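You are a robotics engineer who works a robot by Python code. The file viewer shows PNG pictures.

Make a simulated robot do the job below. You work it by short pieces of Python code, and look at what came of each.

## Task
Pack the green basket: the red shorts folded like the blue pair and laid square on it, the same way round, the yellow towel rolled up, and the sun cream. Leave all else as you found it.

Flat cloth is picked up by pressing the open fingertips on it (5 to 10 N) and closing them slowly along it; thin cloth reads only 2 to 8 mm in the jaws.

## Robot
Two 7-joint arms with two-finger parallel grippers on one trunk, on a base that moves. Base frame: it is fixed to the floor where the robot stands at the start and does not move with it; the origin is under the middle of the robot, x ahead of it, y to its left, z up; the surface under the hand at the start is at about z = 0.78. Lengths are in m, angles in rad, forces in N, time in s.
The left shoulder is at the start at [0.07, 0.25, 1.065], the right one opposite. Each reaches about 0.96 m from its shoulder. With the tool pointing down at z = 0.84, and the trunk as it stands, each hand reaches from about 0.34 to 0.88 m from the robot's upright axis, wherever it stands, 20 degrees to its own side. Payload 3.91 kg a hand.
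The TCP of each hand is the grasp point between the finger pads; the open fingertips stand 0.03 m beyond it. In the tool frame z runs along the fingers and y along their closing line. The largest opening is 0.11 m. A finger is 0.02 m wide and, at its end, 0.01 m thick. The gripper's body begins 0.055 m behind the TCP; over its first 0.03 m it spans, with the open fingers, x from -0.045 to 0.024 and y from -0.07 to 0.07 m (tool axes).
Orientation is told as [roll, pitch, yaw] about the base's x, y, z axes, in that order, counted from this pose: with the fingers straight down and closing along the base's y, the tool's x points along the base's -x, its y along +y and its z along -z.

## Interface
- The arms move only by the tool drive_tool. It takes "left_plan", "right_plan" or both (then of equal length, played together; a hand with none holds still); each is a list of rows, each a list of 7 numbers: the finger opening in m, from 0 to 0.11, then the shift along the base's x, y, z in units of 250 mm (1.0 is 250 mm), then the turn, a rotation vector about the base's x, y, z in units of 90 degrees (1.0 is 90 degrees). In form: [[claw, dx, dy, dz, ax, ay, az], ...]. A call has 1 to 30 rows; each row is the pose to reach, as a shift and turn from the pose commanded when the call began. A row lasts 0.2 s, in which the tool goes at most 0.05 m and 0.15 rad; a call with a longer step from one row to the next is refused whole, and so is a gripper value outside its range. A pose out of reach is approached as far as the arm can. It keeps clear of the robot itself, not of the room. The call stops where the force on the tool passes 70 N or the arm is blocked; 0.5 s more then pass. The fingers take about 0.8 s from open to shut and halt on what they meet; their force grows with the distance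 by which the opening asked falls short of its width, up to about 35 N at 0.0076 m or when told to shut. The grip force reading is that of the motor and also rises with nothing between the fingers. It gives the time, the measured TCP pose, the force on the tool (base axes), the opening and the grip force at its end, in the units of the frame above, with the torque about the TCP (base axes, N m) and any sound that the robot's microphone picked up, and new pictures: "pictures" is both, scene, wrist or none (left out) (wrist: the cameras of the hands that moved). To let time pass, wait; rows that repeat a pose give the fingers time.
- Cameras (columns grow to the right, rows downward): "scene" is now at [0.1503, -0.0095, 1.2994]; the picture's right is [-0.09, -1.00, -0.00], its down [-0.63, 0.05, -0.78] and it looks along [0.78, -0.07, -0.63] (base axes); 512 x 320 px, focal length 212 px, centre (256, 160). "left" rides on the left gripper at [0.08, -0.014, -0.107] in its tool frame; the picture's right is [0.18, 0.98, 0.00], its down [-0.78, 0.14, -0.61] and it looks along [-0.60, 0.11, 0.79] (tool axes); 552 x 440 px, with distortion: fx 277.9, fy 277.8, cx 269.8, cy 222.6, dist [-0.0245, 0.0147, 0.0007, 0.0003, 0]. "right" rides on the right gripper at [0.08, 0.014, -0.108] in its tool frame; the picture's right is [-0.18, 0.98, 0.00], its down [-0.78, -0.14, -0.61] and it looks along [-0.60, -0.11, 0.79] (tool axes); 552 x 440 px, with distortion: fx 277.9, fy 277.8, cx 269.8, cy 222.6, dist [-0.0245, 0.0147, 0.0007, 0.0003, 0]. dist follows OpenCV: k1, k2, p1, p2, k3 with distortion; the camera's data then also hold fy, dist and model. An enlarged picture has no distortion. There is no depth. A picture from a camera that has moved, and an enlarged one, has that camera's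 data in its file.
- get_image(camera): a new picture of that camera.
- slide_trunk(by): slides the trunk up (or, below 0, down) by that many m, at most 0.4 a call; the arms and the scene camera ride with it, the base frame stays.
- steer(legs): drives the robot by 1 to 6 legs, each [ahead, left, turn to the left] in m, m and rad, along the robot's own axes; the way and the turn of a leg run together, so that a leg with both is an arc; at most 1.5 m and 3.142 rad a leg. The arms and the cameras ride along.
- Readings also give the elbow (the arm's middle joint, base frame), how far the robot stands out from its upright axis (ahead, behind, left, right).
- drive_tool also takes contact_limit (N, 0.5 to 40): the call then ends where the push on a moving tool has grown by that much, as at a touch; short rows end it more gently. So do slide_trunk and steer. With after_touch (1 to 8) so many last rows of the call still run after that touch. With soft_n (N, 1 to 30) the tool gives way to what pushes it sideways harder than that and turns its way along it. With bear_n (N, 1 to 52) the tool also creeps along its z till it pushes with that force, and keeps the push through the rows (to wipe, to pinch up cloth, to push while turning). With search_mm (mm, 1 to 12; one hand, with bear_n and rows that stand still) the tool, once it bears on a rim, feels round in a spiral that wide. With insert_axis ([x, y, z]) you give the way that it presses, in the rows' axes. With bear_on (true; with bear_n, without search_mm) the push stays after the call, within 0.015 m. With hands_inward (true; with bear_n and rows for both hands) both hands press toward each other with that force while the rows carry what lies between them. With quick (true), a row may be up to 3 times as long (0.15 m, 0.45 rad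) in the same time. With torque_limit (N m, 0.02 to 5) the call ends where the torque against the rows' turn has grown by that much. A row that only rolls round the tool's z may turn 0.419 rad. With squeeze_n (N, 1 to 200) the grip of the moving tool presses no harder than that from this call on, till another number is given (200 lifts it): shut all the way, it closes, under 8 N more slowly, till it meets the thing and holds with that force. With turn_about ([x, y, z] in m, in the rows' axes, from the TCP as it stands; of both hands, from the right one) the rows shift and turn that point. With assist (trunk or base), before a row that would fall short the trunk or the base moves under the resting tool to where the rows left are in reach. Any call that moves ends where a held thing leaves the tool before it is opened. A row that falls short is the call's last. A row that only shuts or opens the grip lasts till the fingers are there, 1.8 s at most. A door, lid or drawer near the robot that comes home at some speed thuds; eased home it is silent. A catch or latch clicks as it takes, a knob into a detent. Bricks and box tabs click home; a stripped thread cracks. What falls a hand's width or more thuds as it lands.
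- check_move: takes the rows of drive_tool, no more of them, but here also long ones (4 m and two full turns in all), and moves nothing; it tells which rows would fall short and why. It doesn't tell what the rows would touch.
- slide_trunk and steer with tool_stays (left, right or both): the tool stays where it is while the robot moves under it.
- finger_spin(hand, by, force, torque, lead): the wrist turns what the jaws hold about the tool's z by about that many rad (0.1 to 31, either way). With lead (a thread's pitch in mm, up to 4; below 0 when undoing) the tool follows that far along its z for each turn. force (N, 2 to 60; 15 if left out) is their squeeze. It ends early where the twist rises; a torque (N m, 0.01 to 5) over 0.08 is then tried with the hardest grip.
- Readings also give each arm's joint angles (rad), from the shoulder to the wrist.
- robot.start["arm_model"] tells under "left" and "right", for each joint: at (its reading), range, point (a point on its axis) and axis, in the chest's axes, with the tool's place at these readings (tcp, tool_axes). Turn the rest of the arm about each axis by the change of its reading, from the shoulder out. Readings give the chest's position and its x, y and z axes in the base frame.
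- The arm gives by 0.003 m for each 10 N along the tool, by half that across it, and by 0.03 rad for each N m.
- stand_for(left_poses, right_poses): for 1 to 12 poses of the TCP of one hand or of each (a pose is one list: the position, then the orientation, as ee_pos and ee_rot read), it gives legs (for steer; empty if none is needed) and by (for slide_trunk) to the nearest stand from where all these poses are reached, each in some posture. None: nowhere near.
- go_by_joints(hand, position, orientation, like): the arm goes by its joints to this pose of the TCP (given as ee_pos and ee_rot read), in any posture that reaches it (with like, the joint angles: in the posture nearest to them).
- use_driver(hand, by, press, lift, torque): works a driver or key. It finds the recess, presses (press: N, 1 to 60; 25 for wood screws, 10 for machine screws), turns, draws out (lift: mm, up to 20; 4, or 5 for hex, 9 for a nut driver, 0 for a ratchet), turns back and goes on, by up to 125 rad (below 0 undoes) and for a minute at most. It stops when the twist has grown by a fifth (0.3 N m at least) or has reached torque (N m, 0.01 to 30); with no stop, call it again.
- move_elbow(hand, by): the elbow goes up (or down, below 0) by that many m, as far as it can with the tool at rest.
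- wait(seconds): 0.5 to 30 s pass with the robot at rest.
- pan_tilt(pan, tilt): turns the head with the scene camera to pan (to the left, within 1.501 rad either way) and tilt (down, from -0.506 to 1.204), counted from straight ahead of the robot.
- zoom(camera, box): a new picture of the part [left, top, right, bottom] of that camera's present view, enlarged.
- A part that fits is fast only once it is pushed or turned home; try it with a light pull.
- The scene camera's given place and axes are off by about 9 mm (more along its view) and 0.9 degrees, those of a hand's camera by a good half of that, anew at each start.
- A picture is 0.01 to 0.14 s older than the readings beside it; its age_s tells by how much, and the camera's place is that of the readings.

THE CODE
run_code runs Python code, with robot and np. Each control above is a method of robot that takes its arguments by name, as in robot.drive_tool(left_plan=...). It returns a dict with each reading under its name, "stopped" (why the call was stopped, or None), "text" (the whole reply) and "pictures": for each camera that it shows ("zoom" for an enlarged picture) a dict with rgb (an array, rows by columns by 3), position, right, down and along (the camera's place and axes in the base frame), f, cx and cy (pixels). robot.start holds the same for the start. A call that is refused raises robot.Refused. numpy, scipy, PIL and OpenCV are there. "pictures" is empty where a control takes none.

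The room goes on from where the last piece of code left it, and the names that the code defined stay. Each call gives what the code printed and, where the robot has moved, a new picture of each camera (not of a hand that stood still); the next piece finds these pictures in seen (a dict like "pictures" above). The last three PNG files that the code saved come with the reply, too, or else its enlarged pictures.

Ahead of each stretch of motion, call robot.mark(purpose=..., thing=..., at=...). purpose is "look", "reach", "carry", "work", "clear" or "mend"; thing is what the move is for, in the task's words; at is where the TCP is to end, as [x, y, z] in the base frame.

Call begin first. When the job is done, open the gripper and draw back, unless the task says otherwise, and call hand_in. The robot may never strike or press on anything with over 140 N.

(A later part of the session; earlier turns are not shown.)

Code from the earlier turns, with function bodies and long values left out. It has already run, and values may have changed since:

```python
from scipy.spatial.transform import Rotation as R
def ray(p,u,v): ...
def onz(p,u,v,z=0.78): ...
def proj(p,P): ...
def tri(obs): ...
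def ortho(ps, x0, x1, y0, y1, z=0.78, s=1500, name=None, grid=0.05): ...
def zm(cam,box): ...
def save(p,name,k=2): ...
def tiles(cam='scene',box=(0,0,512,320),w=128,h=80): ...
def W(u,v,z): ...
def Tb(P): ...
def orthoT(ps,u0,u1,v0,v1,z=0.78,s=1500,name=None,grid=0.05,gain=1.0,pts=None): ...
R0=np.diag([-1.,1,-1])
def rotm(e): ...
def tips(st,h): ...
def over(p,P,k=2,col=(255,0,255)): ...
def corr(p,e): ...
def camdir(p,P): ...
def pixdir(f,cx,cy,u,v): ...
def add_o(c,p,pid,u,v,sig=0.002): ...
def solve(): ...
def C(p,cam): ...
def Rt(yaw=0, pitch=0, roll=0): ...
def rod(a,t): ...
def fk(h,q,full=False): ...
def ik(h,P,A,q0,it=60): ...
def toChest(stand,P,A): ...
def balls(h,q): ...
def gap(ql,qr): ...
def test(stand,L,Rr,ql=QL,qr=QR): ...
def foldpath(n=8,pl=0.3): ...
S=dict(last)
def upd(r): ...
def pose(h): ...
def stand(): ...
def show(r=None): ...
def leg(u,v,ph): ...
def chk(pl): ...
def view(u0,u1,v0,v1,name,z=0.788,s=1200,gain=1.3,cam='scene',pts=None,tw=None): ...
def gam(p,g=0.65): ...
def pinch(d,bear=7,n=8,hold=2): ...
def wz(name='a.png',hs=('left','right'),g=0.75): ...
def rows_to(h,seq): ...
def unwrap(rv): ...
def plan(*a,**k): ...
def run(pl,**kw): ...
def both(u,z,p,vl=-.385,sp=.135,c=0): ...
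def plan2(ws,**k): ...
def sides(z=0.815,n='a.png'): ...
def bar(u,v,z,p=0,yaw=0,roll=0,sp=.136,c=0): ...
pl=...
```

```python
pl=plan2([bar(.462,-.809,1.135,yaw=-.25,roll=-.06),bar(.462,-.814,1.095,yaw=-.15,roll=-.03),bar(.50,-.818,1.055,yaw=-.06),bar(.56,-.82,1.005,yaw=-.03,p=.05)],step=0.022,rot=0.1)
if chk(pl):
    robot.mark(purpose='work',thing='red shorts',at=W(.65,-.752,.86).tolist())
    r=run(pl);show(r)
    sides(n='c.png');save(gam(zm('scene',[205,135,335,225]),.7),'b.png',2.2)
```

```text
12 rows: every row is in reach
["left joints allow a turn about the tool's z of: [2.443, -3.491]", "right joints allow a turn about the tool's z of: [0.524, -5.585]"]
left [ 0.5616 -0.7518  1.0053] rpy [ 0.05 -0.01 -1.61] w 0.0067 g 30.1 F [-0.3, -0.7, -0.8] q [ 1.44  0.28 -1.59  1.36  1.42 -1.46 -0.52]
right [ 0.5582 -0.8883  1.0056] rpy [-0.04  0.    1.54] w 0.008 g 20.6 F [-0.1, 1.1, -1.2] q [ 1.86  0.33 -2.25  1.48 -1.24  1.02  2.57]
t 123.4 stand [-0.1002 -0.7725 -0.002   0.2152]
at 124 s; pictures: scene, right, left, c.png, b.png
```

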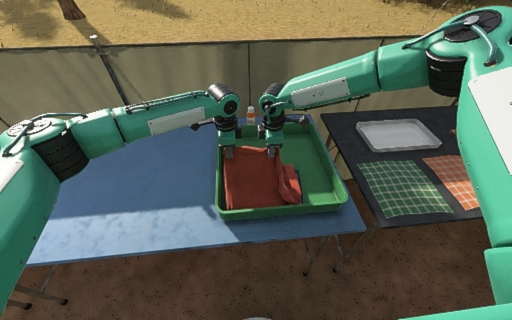

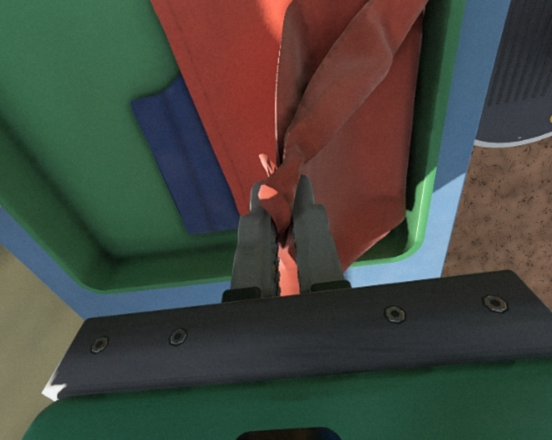

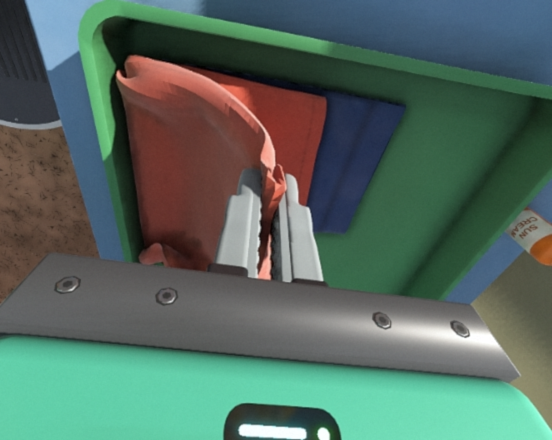

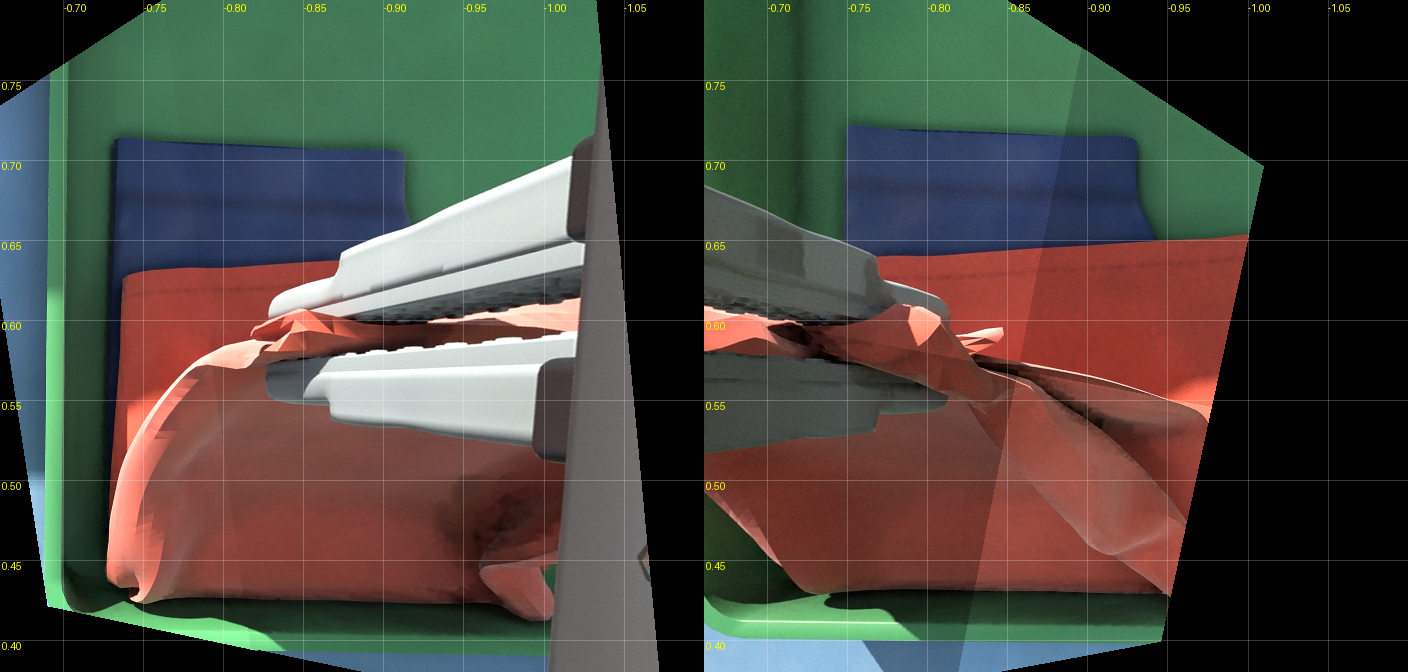

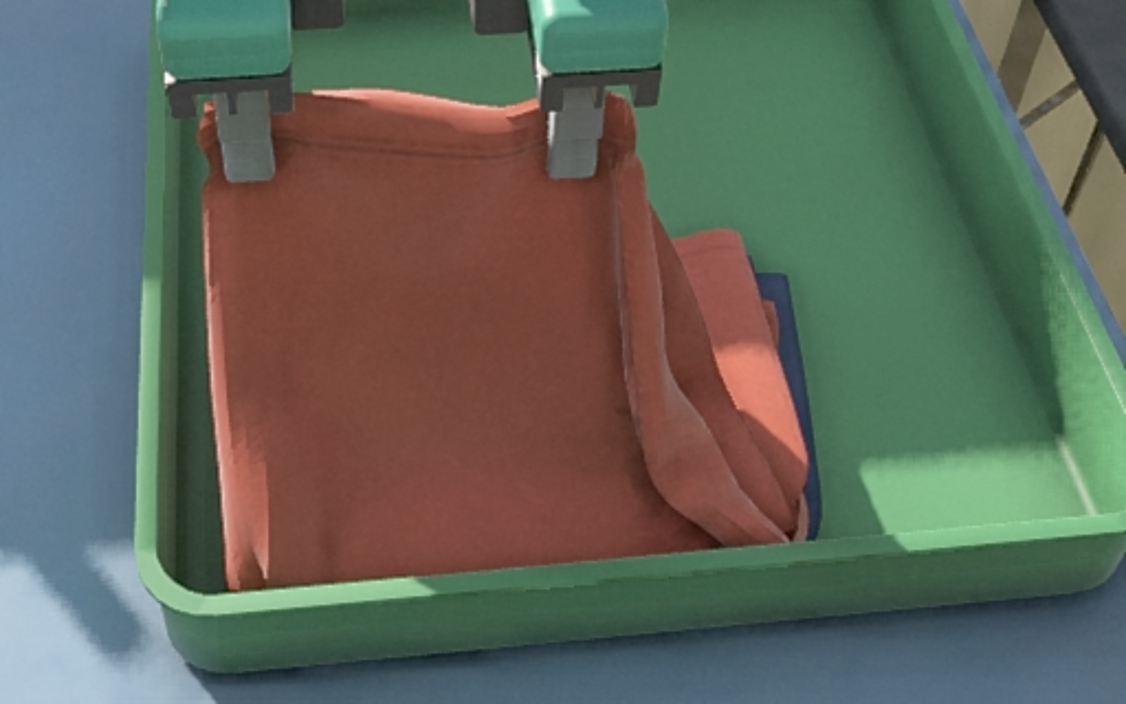

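```python
pl=plan2([bar(.615,-.821,.945,yaw=-.03,p=.08),bar(.648,-.822,.895,yaw=-.025,p=.1),bar(.657,-.822,.862,yaw=-.025,p=.1)],step=0.022,rot=0.1)
if chk(pl):
    r=run(pl);show(r)
    sides(n='c.png');save(gam(zm('scene',[205,135,335,225]),.7),'b.png',2.2)
```

```text
10 rows: every row is in reach
["left joints allow a turn about the tool's z of: [2.094, -3.84]", "right joints allow a turn about the tool's z of: [0.698, -5.236]"]
left [ 0.6589 -0.7545  0.8623] rpy [ 0.1   0.   -1.59] w 0.0067 g 29.7 F [-0.7, -0.6, -0.9] q [ 1.26  0.02 -1.62  0.7   1.33 -1.22 -0.86]
right [ 0.6552 -0.8898  0.8621] rpy [-0.1   0.    1.55] w 0.008 g 20.3 F [0.0, 1.1, -0.5] q [ 1.49  0.16 -2.18  0.9  -1.3   0.96  2.31]
t 126.2 stand [-0.1002 -0.7725 -0.002   0.2148]
at 126 s; pictures: scene, right, left, c.png, b.png
```

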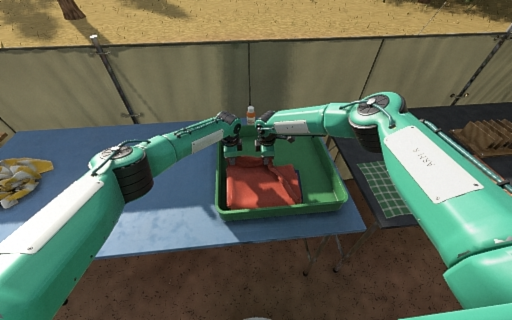

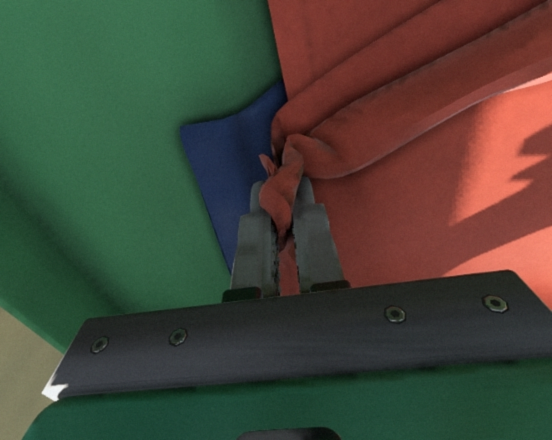

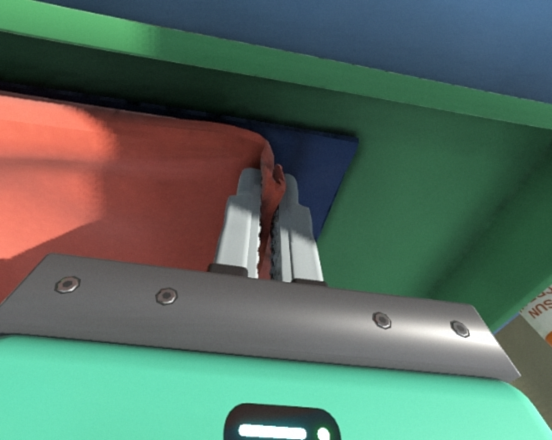

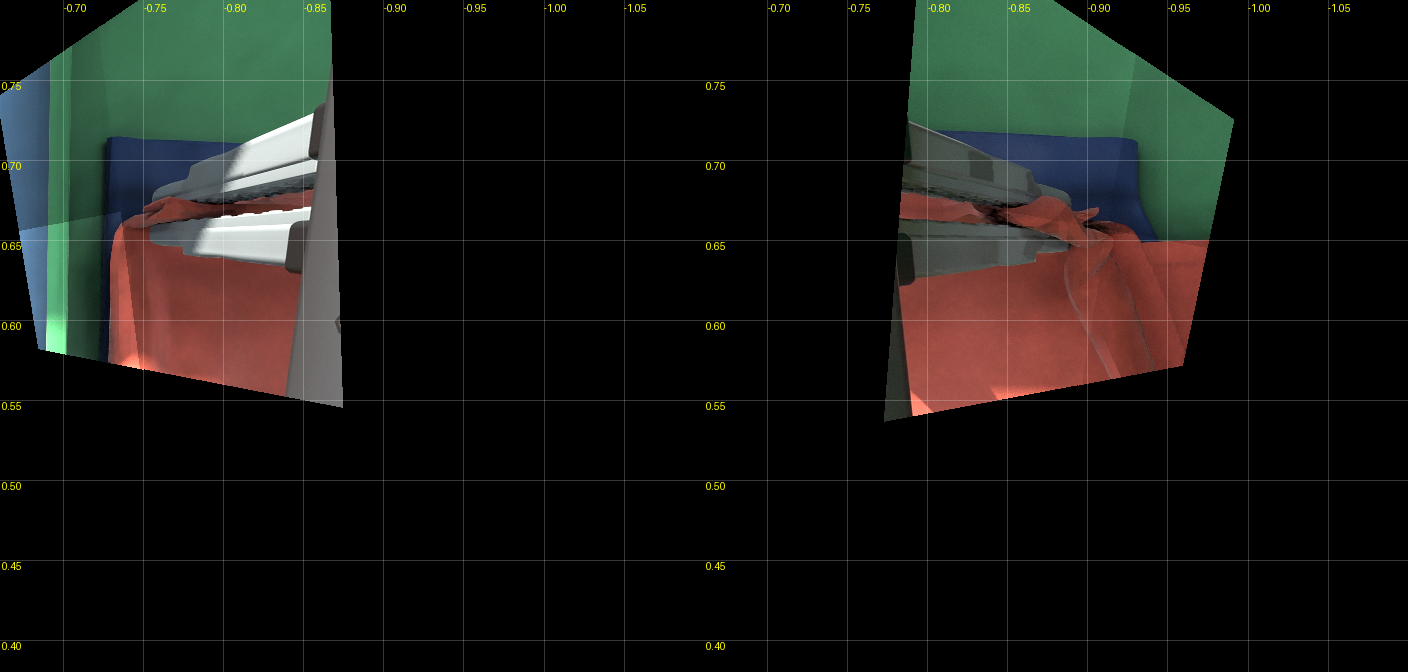

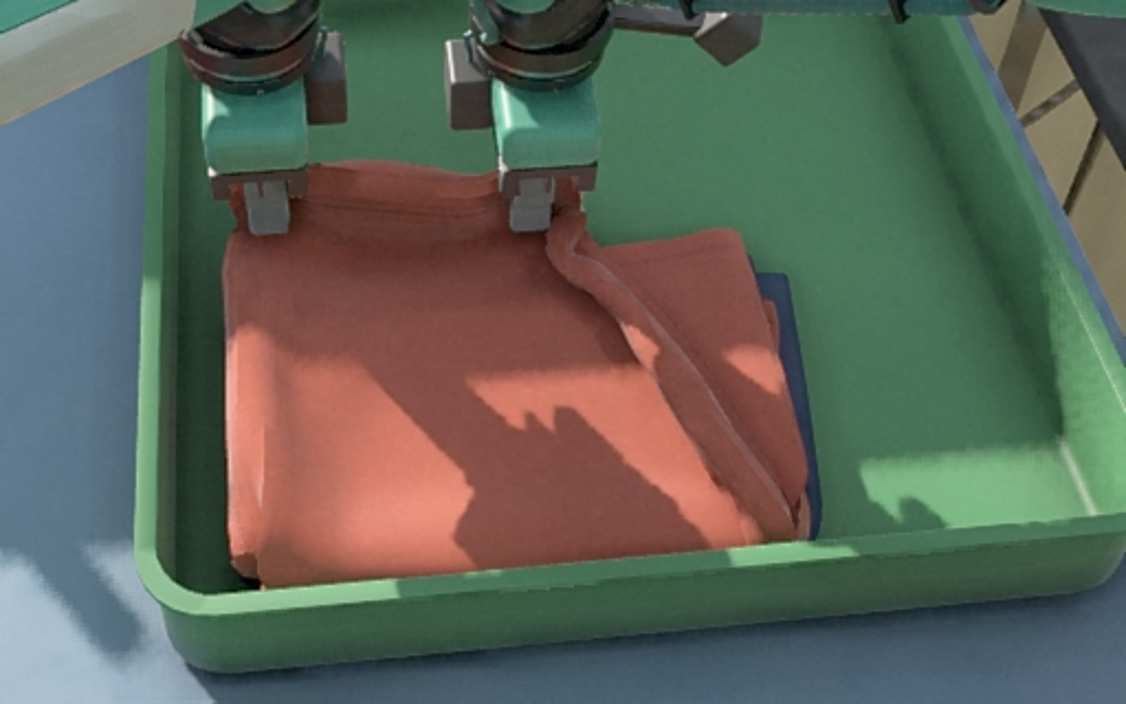

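```python
pl=plan2([bar(.664,-.822,.856,yaw=-.025,p=.1,c=.025),bar(.68,-.822,.858,yaw=-.025,p=.1,c=.075),bar(.683,-.822,.9,yaw=-.025,p=.1,c=.08),bar(.63,-.822,1.0,yaw=-.025,p=.05,c=.08,sp=.26)],step=0.012)
pl1=plan2([bar(.664,-.822,.856,yaw=-.025,p=.1,c=.025),bar(.68,-.822,.858,yaw=-.025,p=.1,c=.075)],n=5,ease=False)
if chk(pl):
    robot.mark(purpose='clear',thing='red shorts',at=W(.63,-.69,1.0).tolist())
    r=run(pl1)
    r=run(plan2([bar(.683,-.822,.9,yaw=-.025,p=.1,c=.08),bar(.62,-.822,1.02,yaw=-.025,p=.05,c=.08,sp=.26)],step=.035));show(r)
    sides(n='c.png',z=0.825);save(gam(zm('scene',[205,135,335,225]),.7),'b.png',2.2)
```

```text
18 rows: every row is in reach
["left joints allow a turn about the tool's z of: [2.269, -3.665]", "right joints allow a turn about the tool's z of: [0.698, -5.236]"]
left [ 0.6228 -0.6942  1.0204] rpy [ 0.06 -0.   -1.6 ] w 0.08 g 0.0 F [-0.4, 0.4, -0.1] q [ 1.47  0.31 -1.58  1.19  1.45 -1.46 -0.71]
right [ 0.6173 -0.9517  1.0205] rpy [-0.06  0.01  1.55] w 0.0803 g 0.1 F [0.1, 0.7, -0.8] q [ 1.8   0.41 -2.17  1.3  -1.25  1.12  2.36]
t 130.7 stand [-0.1002 -0.7725 -0.002   0.2151]
at 131 s; pictures: scene, right, left, c.png, b.png
```

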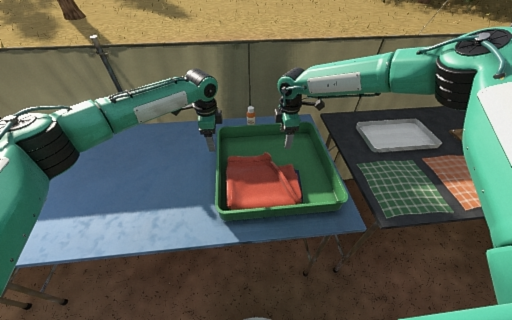

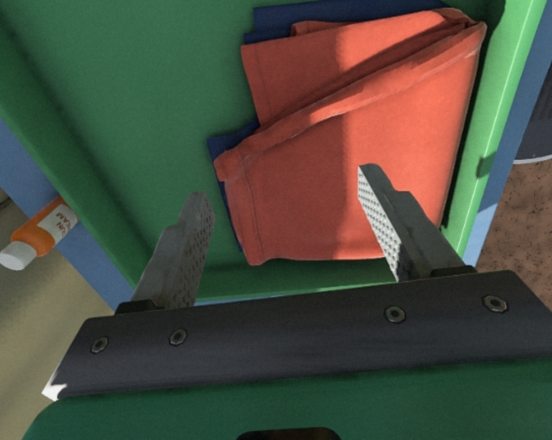

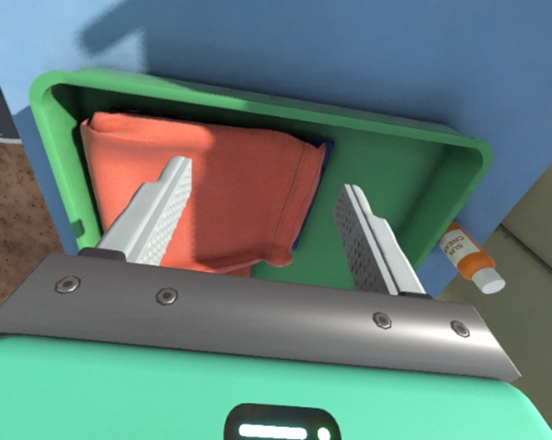

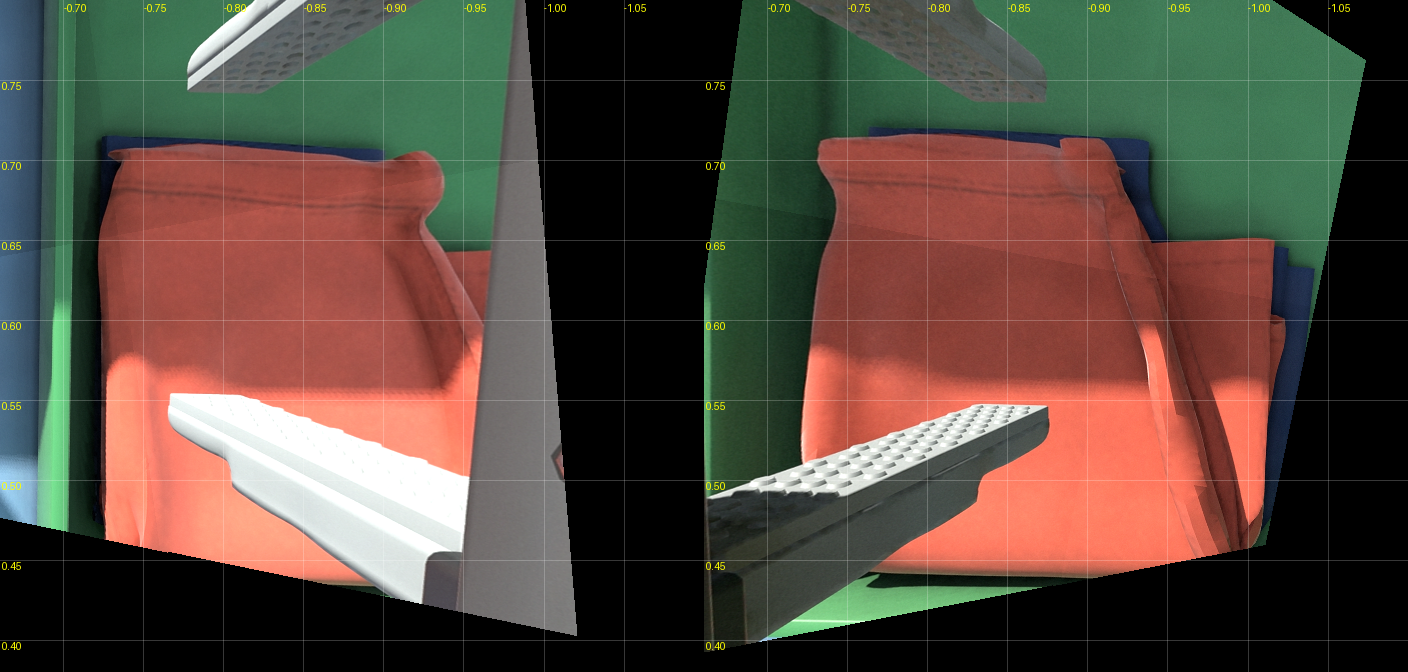

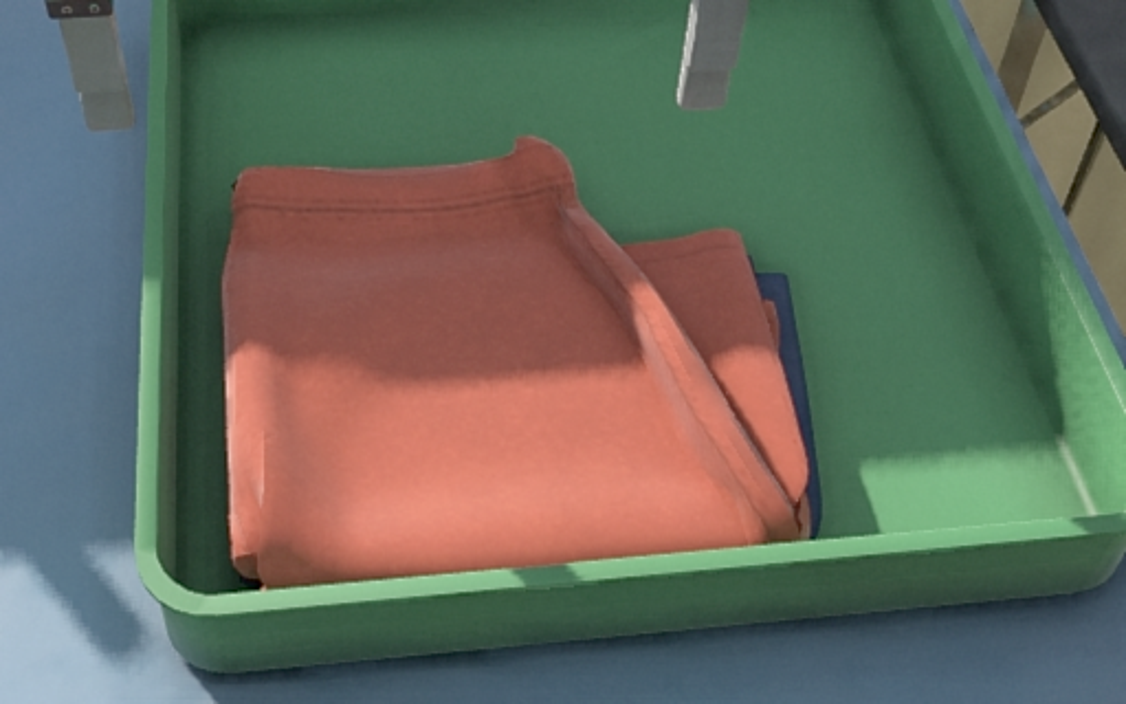

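```python
robot.mark(purpose='reach',thing='yellow towel',at=W(.75,.27,1.02).tolist())
r=upd(robot.steer(legs=[leg(0.02,0.17,0.0)]));show(r)
TS=view(0.48,0.92,-0.02,0.40,'a.png',z=0.795,s=2200,tw=(88,55))
TLc=view(0.48,0.92,-0.02,0.40,'b.png',z=0.795,s=2200,cam='left',tw=(138,110))
TRc=view(0.48,0.92,-0.02,0.40,'c.png',z=0.795,s=2200,cam='right',tw=(138,110))
```

```text
left [0.7376 0.2604 1.0205] rpy [ 0.06 -0.   -1.58] w 0.08 g 0.1 F [-0.2, 0.4, -0.6] q [ 1.47  0.31 -1.58  1.19  1.45 -1.46 -0.71]
right [0.7355 0.0024 1.0201] rpy [-0.06  0.    1.56] w 0.0803 g 0.0 F [0.1, 0.6, -0.7] q [ 1.8   0.41 -2.17  1.3  -1.25  1.12  2.36]
t 135.9 stand [0.0169 0.1698 0.009  0.2153]
at 136 s; pictures: scene, right, left, a.png, b.png, c.png
```

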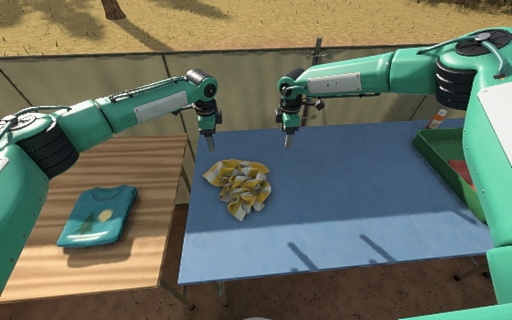

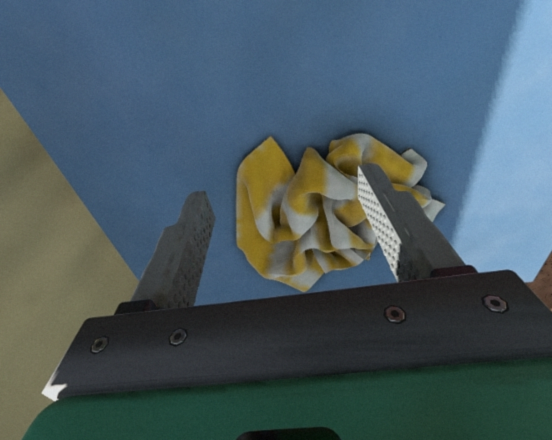

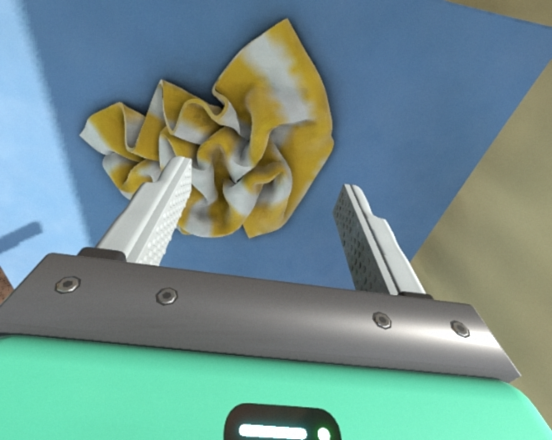

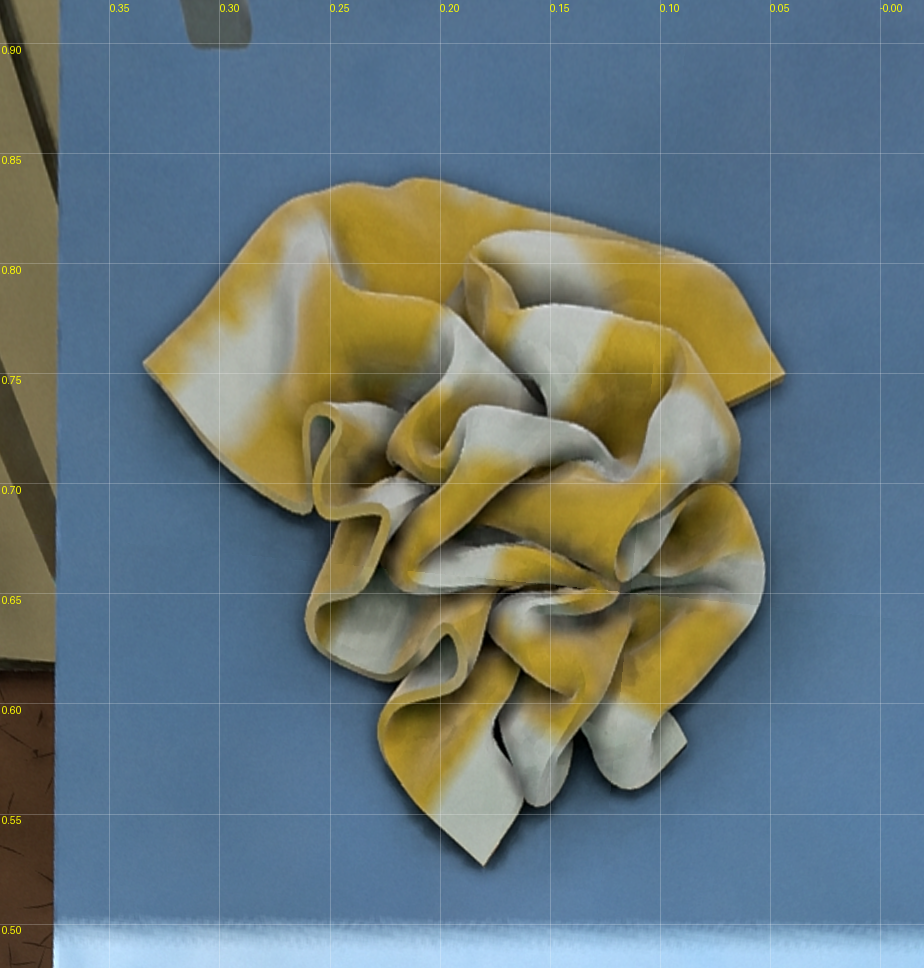

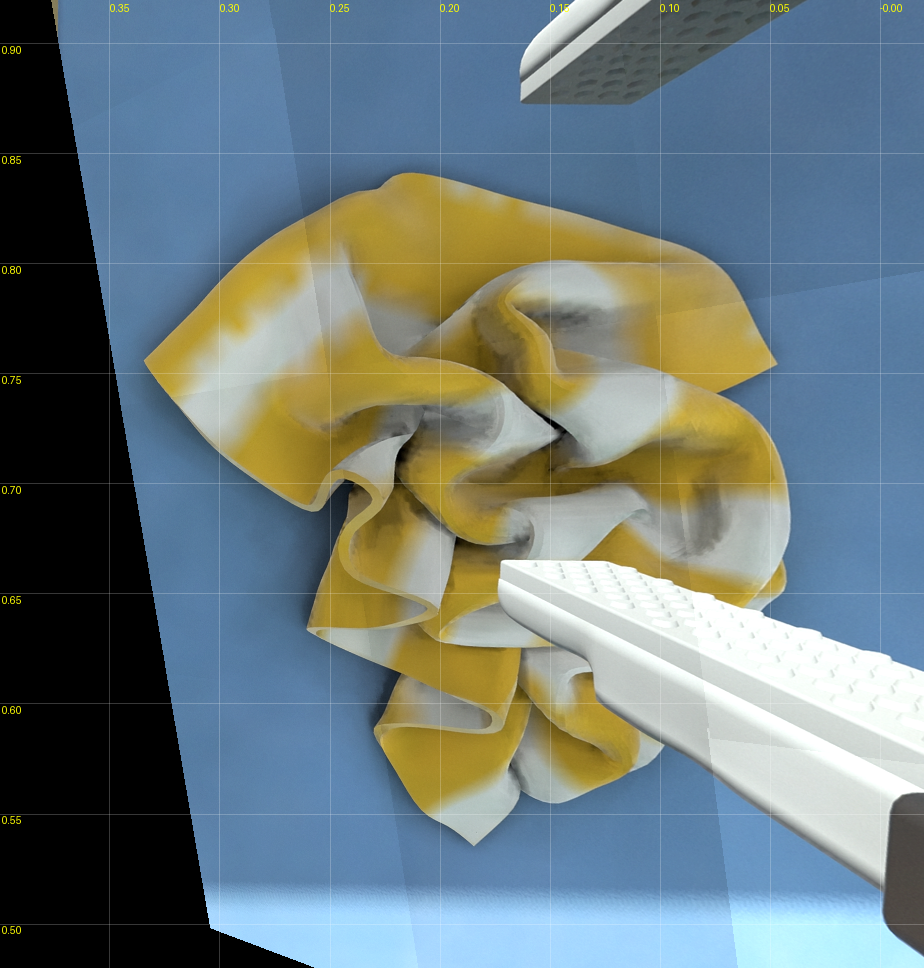

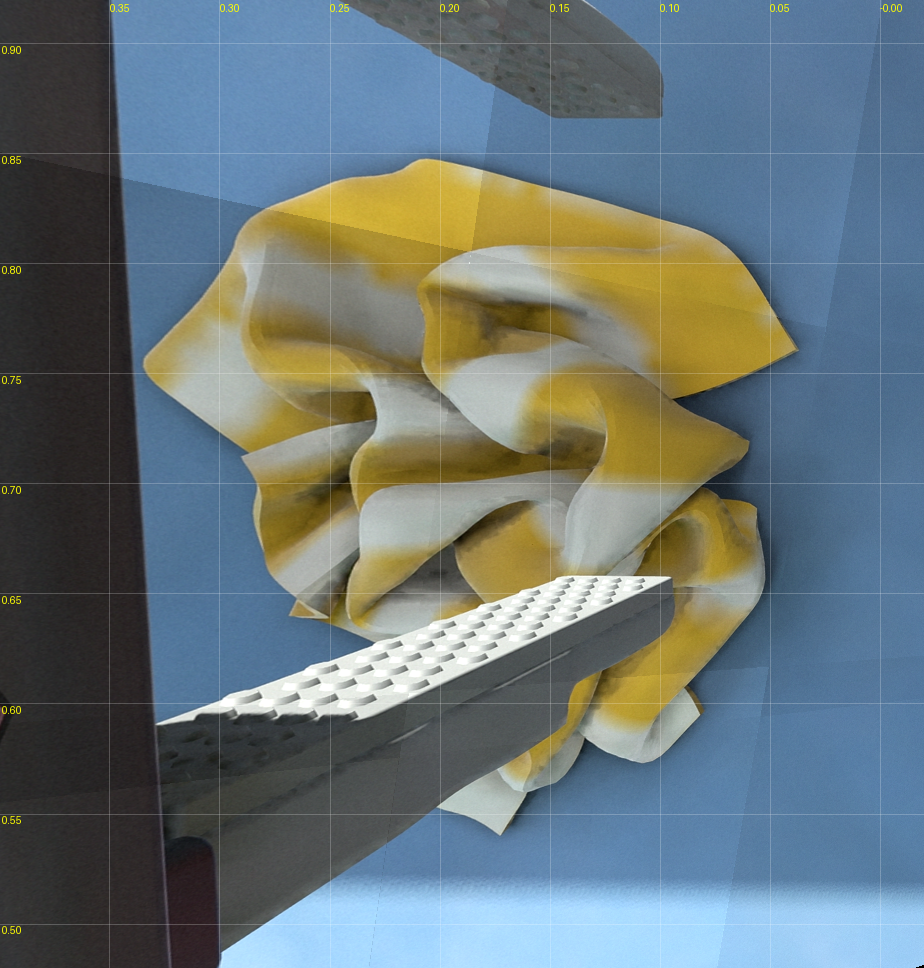

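```python
save(gam(zm('left',[205,10,345,122]),.8),'a.png',2)
save(gam(zm('right',[225,125,345,221]),.7),'b.png',2)
save(np.hstack([gam(zm('left',[230,110,380,250]),.8),gam(zm('right',[225,170,375,310]),.7)]),'c.png',1.4)
```

```text
at 136 s; pictures: a.png, b.png, c.png
```

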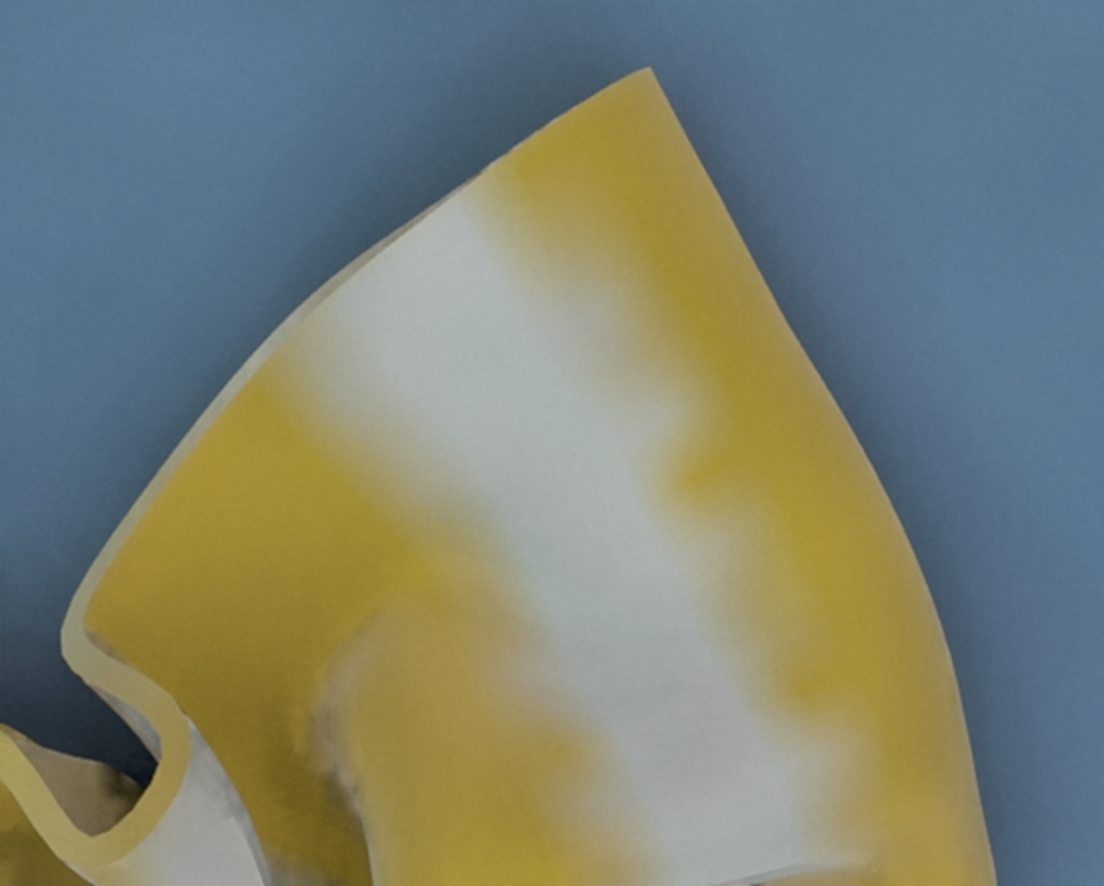

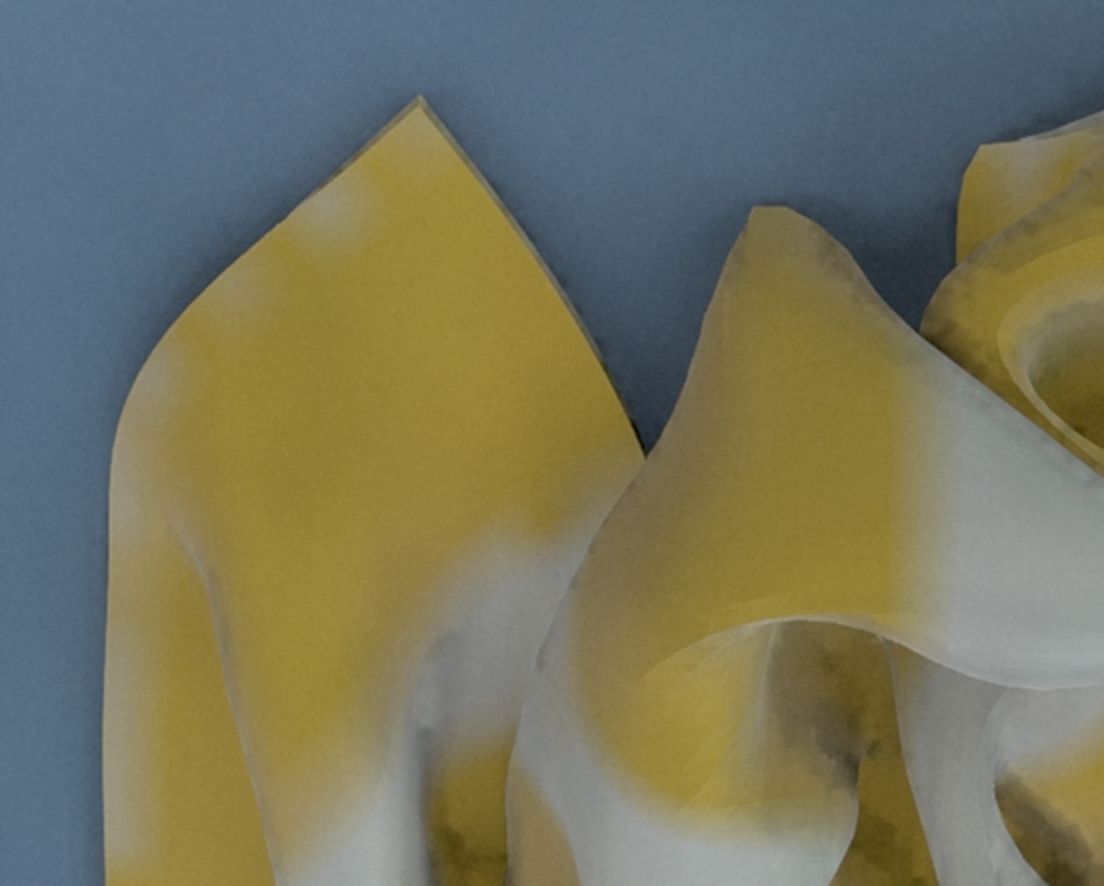

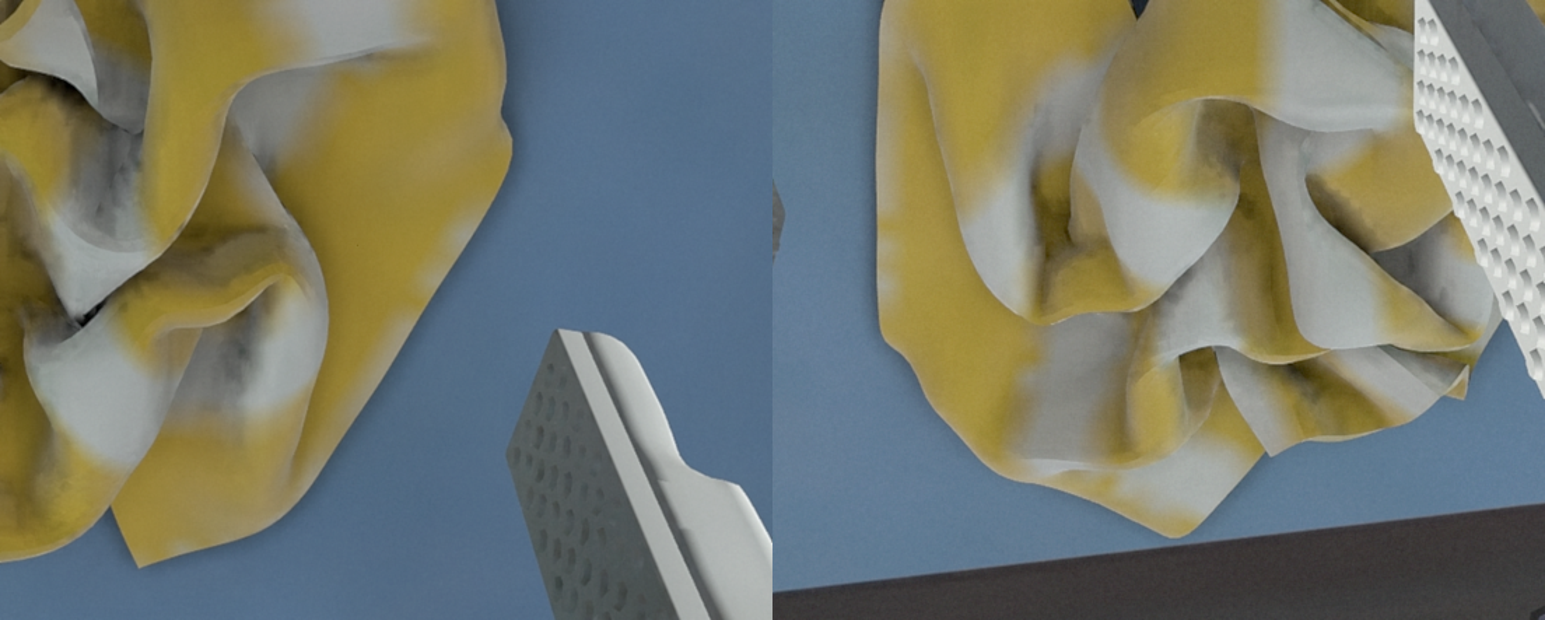

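```python
def Hs(h,th,beta=0.):
    return Rt(yaw=np.pi+th,roll=-(np.pi/2-beta)) if h=='left' else Rt(yaw=np.pi-th,roll=(np.pi/2-beta))
ql=np.array(S['left_joint angles'])
st=stand()
seq=[((.76,.31,.81),Rt(yaw=-2.36)),((.72,.31,.95),Rt(yaw=-2.7,roll=-.5)),((.68,.32,1.1),Hs('left',.2,.5)),((.62,.33,1.2),Hs('left',0.2,0))]+[((.62,.33,1.2),Hs('left',t,0)) for t in np.arange(0,6.4,.7)]
for p,A in seq:
    ql,e=ik('left',*toChest(st,W(*p),A),ql);print(p,round(e,4),ql.round(2))
print('low')
for u in (.75,.6,.45):
  for t in (5.5,6.0,6.3):
    q,e=ik('left',*toChest([0,.17,0,.1],W(u,.32,.825),Hs('left',t,.5)),ql);print(u,t,round(e,4),q.round(2))
```

```text
(0.76, 0.31, 0.81) 0.0002 [ 1.21  0.18 -1.66  0.72  1.44 -1.21 -1.79]
(0.72, 0.31, 0.95) 0.0 [ 1.24  0.54 -1.42  1.23  1.74 -1.16 -2.14]
(0.68, 0.32, 1.1) 0.0 [ 1.13  0.74 -1.1   1.46  2.17 -1.11 -2.51]
(0.62, 0.33, 1.2) 0.0 [ 0.91  0.84 -0.83  1.67  2.57 -0.98 -2.64]
(0.62, 0.33, 1.2) 0.0 [ 0.88  0.82 -0.78  1.67  2.53 -1.   -2.82]
(0.62, 0.33, 1.2) 0.0 [ 0.98  0.88 -0.94  1.67  2.66 -0.95 -2.21]
(0.62, 0.33, 1.2) 0.0 [ 1.09  0.92 -1.1   1.67  2.79 -0.91 -1.61]
(0.62, 0.33, 1.2) 0.0001 [ 1.15  0.94 -1.19  1.67  2.85 -0.9  -0.96]
(0.62, 0.33, 1.2) 0.0002 [ 1.15  0.94 -1.19  1.67  2.85 -0.9  -0.26]
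(0.62, 0.33, 1.2) 0.0002 [ 1.15  0.94 -1.19  1.67  2.85 -0.9   0.44]
(0.62, 0.33, 1.2) 0.0002 [ 1.15  0.94 -1.19  1.67  2.85 -0.9   1.14]
(0.62, 0.33, 1.2) 0.0002 [ 1.15  0.94 -1.19  1.67  2.85 -0.9   1.84]
(0.62, 0.33, 1.2) 0.0002 [ 1.15  0.94 -1.19  1.67  2.85 -0.9   2.54]
(0.62, 0.33, 1.2) 0.0642 [ 1.06  0.91 -1.14  1.65  2.85 -0.91  2.99]
low
0.75 5.5 0.0003 [ 1.11  0.47 -1.29  0.82  2.35 -1.18  2.31]
0.75 6.0 0.0003 [ 1.15  0.48 -1.4   0.82  2.45 -1.15  2.78]
0.75 6.3 0.0004 [ 1.26  0.48 -1.67  0.82  2.71 -1.1   2.98]
0.6 5.5 0.0003 [ 0.97  0.83 -1.33  1.52  2.28 -0.86  2.5 ]
0.6 6.0 0.0001 [ 1.05  0.84 -1.45  1.53  2.37 -0.82  2.94]
0.6 6.3 0.0 [ 1.34  0.82 -1.88  1.53  2.76 -0.7   2.99]
0.45 5.5 0.0001 [ 0.85  1.08 -1.4   1.99  2.16 -0.61  2.59]
0.45 6.0 0.0002 [ 1.02  1.08 -1.61  1.99  2.3  -0.54  2.99]
0.45 6.3 0.0002 [ 1.36  1.04 -2.02  1.99  2.67 -0.43  2.99]
at 136 s; pictures: none, as the robot has not moved
```

```python
def eul(A): return R.from_matrix(A@R0.T).as_euler('xyz').tolist()
YA=Rt(yaw=-2.335);YB=Rt(yaw=2.08)
robot.mark(purpose='reach',thing='yellow towel',at=W(.765,.0675,.86).tolist())
try:
    r=upd(robot.go_by_joints(hand='right',position=W(.76,.05,.95).tolist(),orientation=eul(YB),like=[1.35,.3,-1.6,.9,1.45,-1.35,-1.5]));show(r)
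    pl=plan(L=[((.755,.31,.92),YA,.06),((.758,.310,.865),YA,.06)],Rr=[((.764,.062,.9),YB,.06),((.765,.0675,.865),YB,.06)],step=.04)
    if chk(pl):
        r=run(pl);show(r)
        view(0.68,0.86,.22,.40,'a.png',cam='left',z=0.793,s=3500,pts=[Tb(p) for p in tips(S,'left')])
        view(0.68,0.86,-.01,.17,'b.png',cam='right',z=0.79,s=3500,pts=[Tb(p) for p in tips(S,'right')])
except robot.Refused as e: print(e)
```

```text
left [0.7375 0.2608 1.0204] rpy [ 0.06 -0.   -1.58] w 0.08 g 0.1 F [-0.1, 0.3, -0.1] q [ 1.47  0.31 -1.58  1.19  1.45 -1.46 -0.71]
right [0.7603 0.0495 0.9495] rpy [-0.   -0.    2.08] w 0.0803 g 0.1 F [0.3, 0.7, -1.0] q [ 1.34  0.32 -1.5   1.02  1.38 -1.45 -1.36]
t 140.5 stand [0.0169 0.1697 0.009  0.215 ]
9 rows: every row is in reach
["left joints allow a turn about the tool's z of: [1.222, -4.712]", "right joints allow a turn about the tool's z of: [4.538, -1.571]"]
left [0.7582 0.3105 0.8648] rpy [ 0.    0.   -2.34] w 0.0602 g 0.0 F [-0.6, 0.3, -0.5] q [ 1.27  0.26 -1.62  0.88  1.42 -1.28 -1.69]
right [0.7643 0.0681 0.8652] rpy [-0.   -0.    2.08] w 0.0597 g 0.0 F [0.1, 0.4, -0.8] q [ 1.23  0.21 -1.51  0.83  1.32 -1.33 -1.42]
t 143.1 stand [0.0169 0.1697 0.009  0.2153]
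at 143 s; pictures: scene, right, left, a.png, b.png
```

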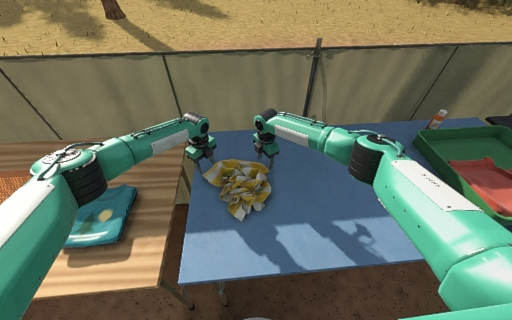

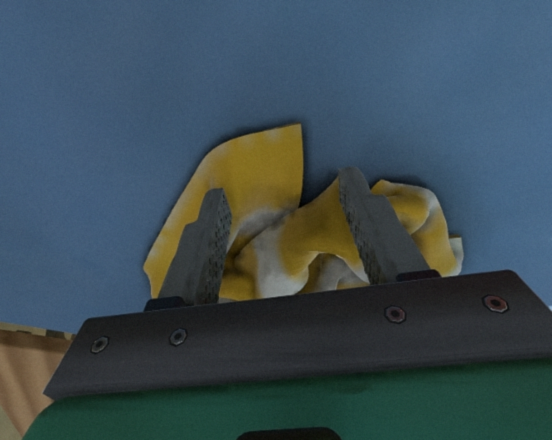

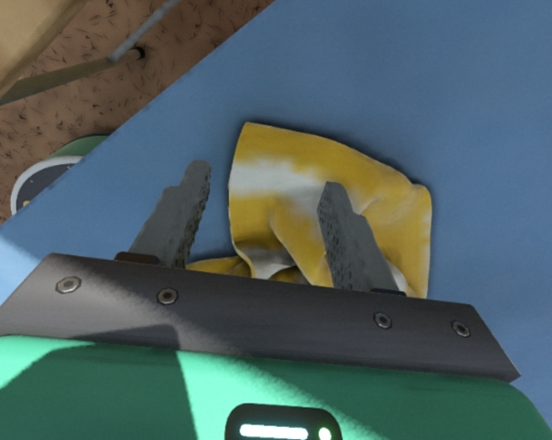

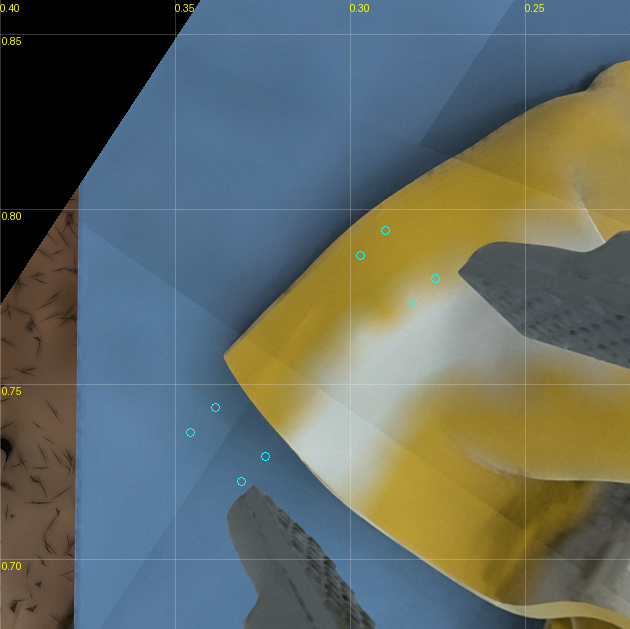

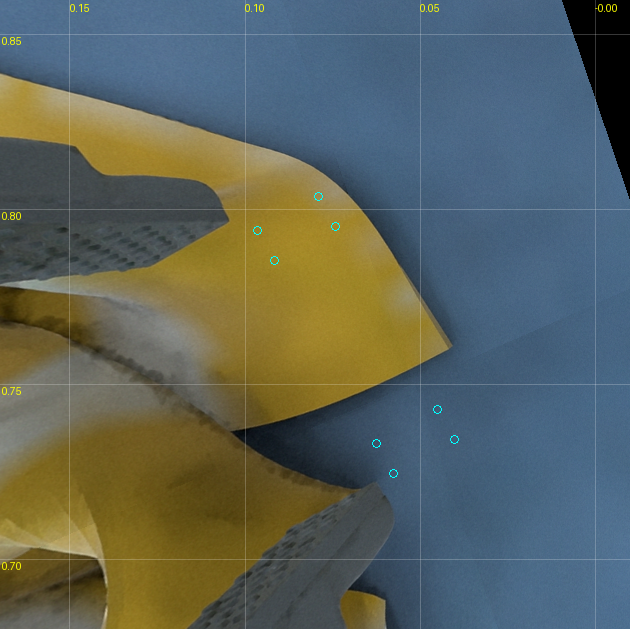

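```python
robot.mark(purpose='reach',thing='yellow towel',at=W(.769,.07,.813).tolist())
r=run(plan(L=[((.758,.310,.822),YA,.06)],Rr=[((.769,.070,.824),YB,.06)],step=.02))
r=run({'left_plan':[[.06,0,0,0,0,0,0]]*6,'right_plan':[[.06,0,0,0,0,0,0]]*6},bear_n=7);show(r)
a=np.hstack([gam(zm(h,[150,70,400,290]),.8) for h in ('left','right')]);save(a,'a.png',1.2)
r=pinch({'left':(.72*.012,-.69*.012),'right':(.87*.012,.49*.012)},hold=3);show(r)
a=np.hstack([gam(zm(h,[150,70,400,290]),.8) for h in ('left','right')]);save(a,'b.png',1.2)
```

```text
["left joints allow a turn about the tool's z of: [1.222, -4.712]", "right joints allow a turn about the tool's z of: [4.538, -1.396]"]
left [0.7578 0.3104 0.8124] rpy [ 0.01 -0.   -2.34] w 0.0602 g 0.1 F [-0.4, 0.9, 6.3] q [ 1.21  0.19 -1.65  0.73  1.43 -1.21 -1.77]
right [0.7699 0.0704 0.813 ] rpy [-0.    0.    2.08] w 0.0595 g 0.1 F [-1.5, -0.4, 7.2] q [ 1.17  0.11 -1.5   0.63  1.31 -1.25 -1.52]
t 146.0 stand [0.0169 0.1697 0.009  0.2143]
["left joints allow a turn about the tool's z of: [1.047, -4.887]", "right joints allow a turn about the tool's z of: [4.538, -1.396]"]
left [0.7659 0.3018 0.8132] rpy [ 0.   -0.   -2.34] w 0.0103 g 34.3 F [-1.0, 1.2, 6.8] q [ 1.21  0.14 -1.64  0.65  1.44 -1.21 -1.8 ]
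right [0.7805 0.076  0.8136] rpy [ 0.   -0.    2.08] w 0.0085 g 12.6 F [-1.4, 0.1, 6.8] q [ 1.17  0.04 -1.48  0.5   1.32 -1.25 -1.59]
t 148.3 stand [0.0169 0.1697 0.009  0.2142]
at 148 s; pictures: scene, right, left, a.png, b.png
```

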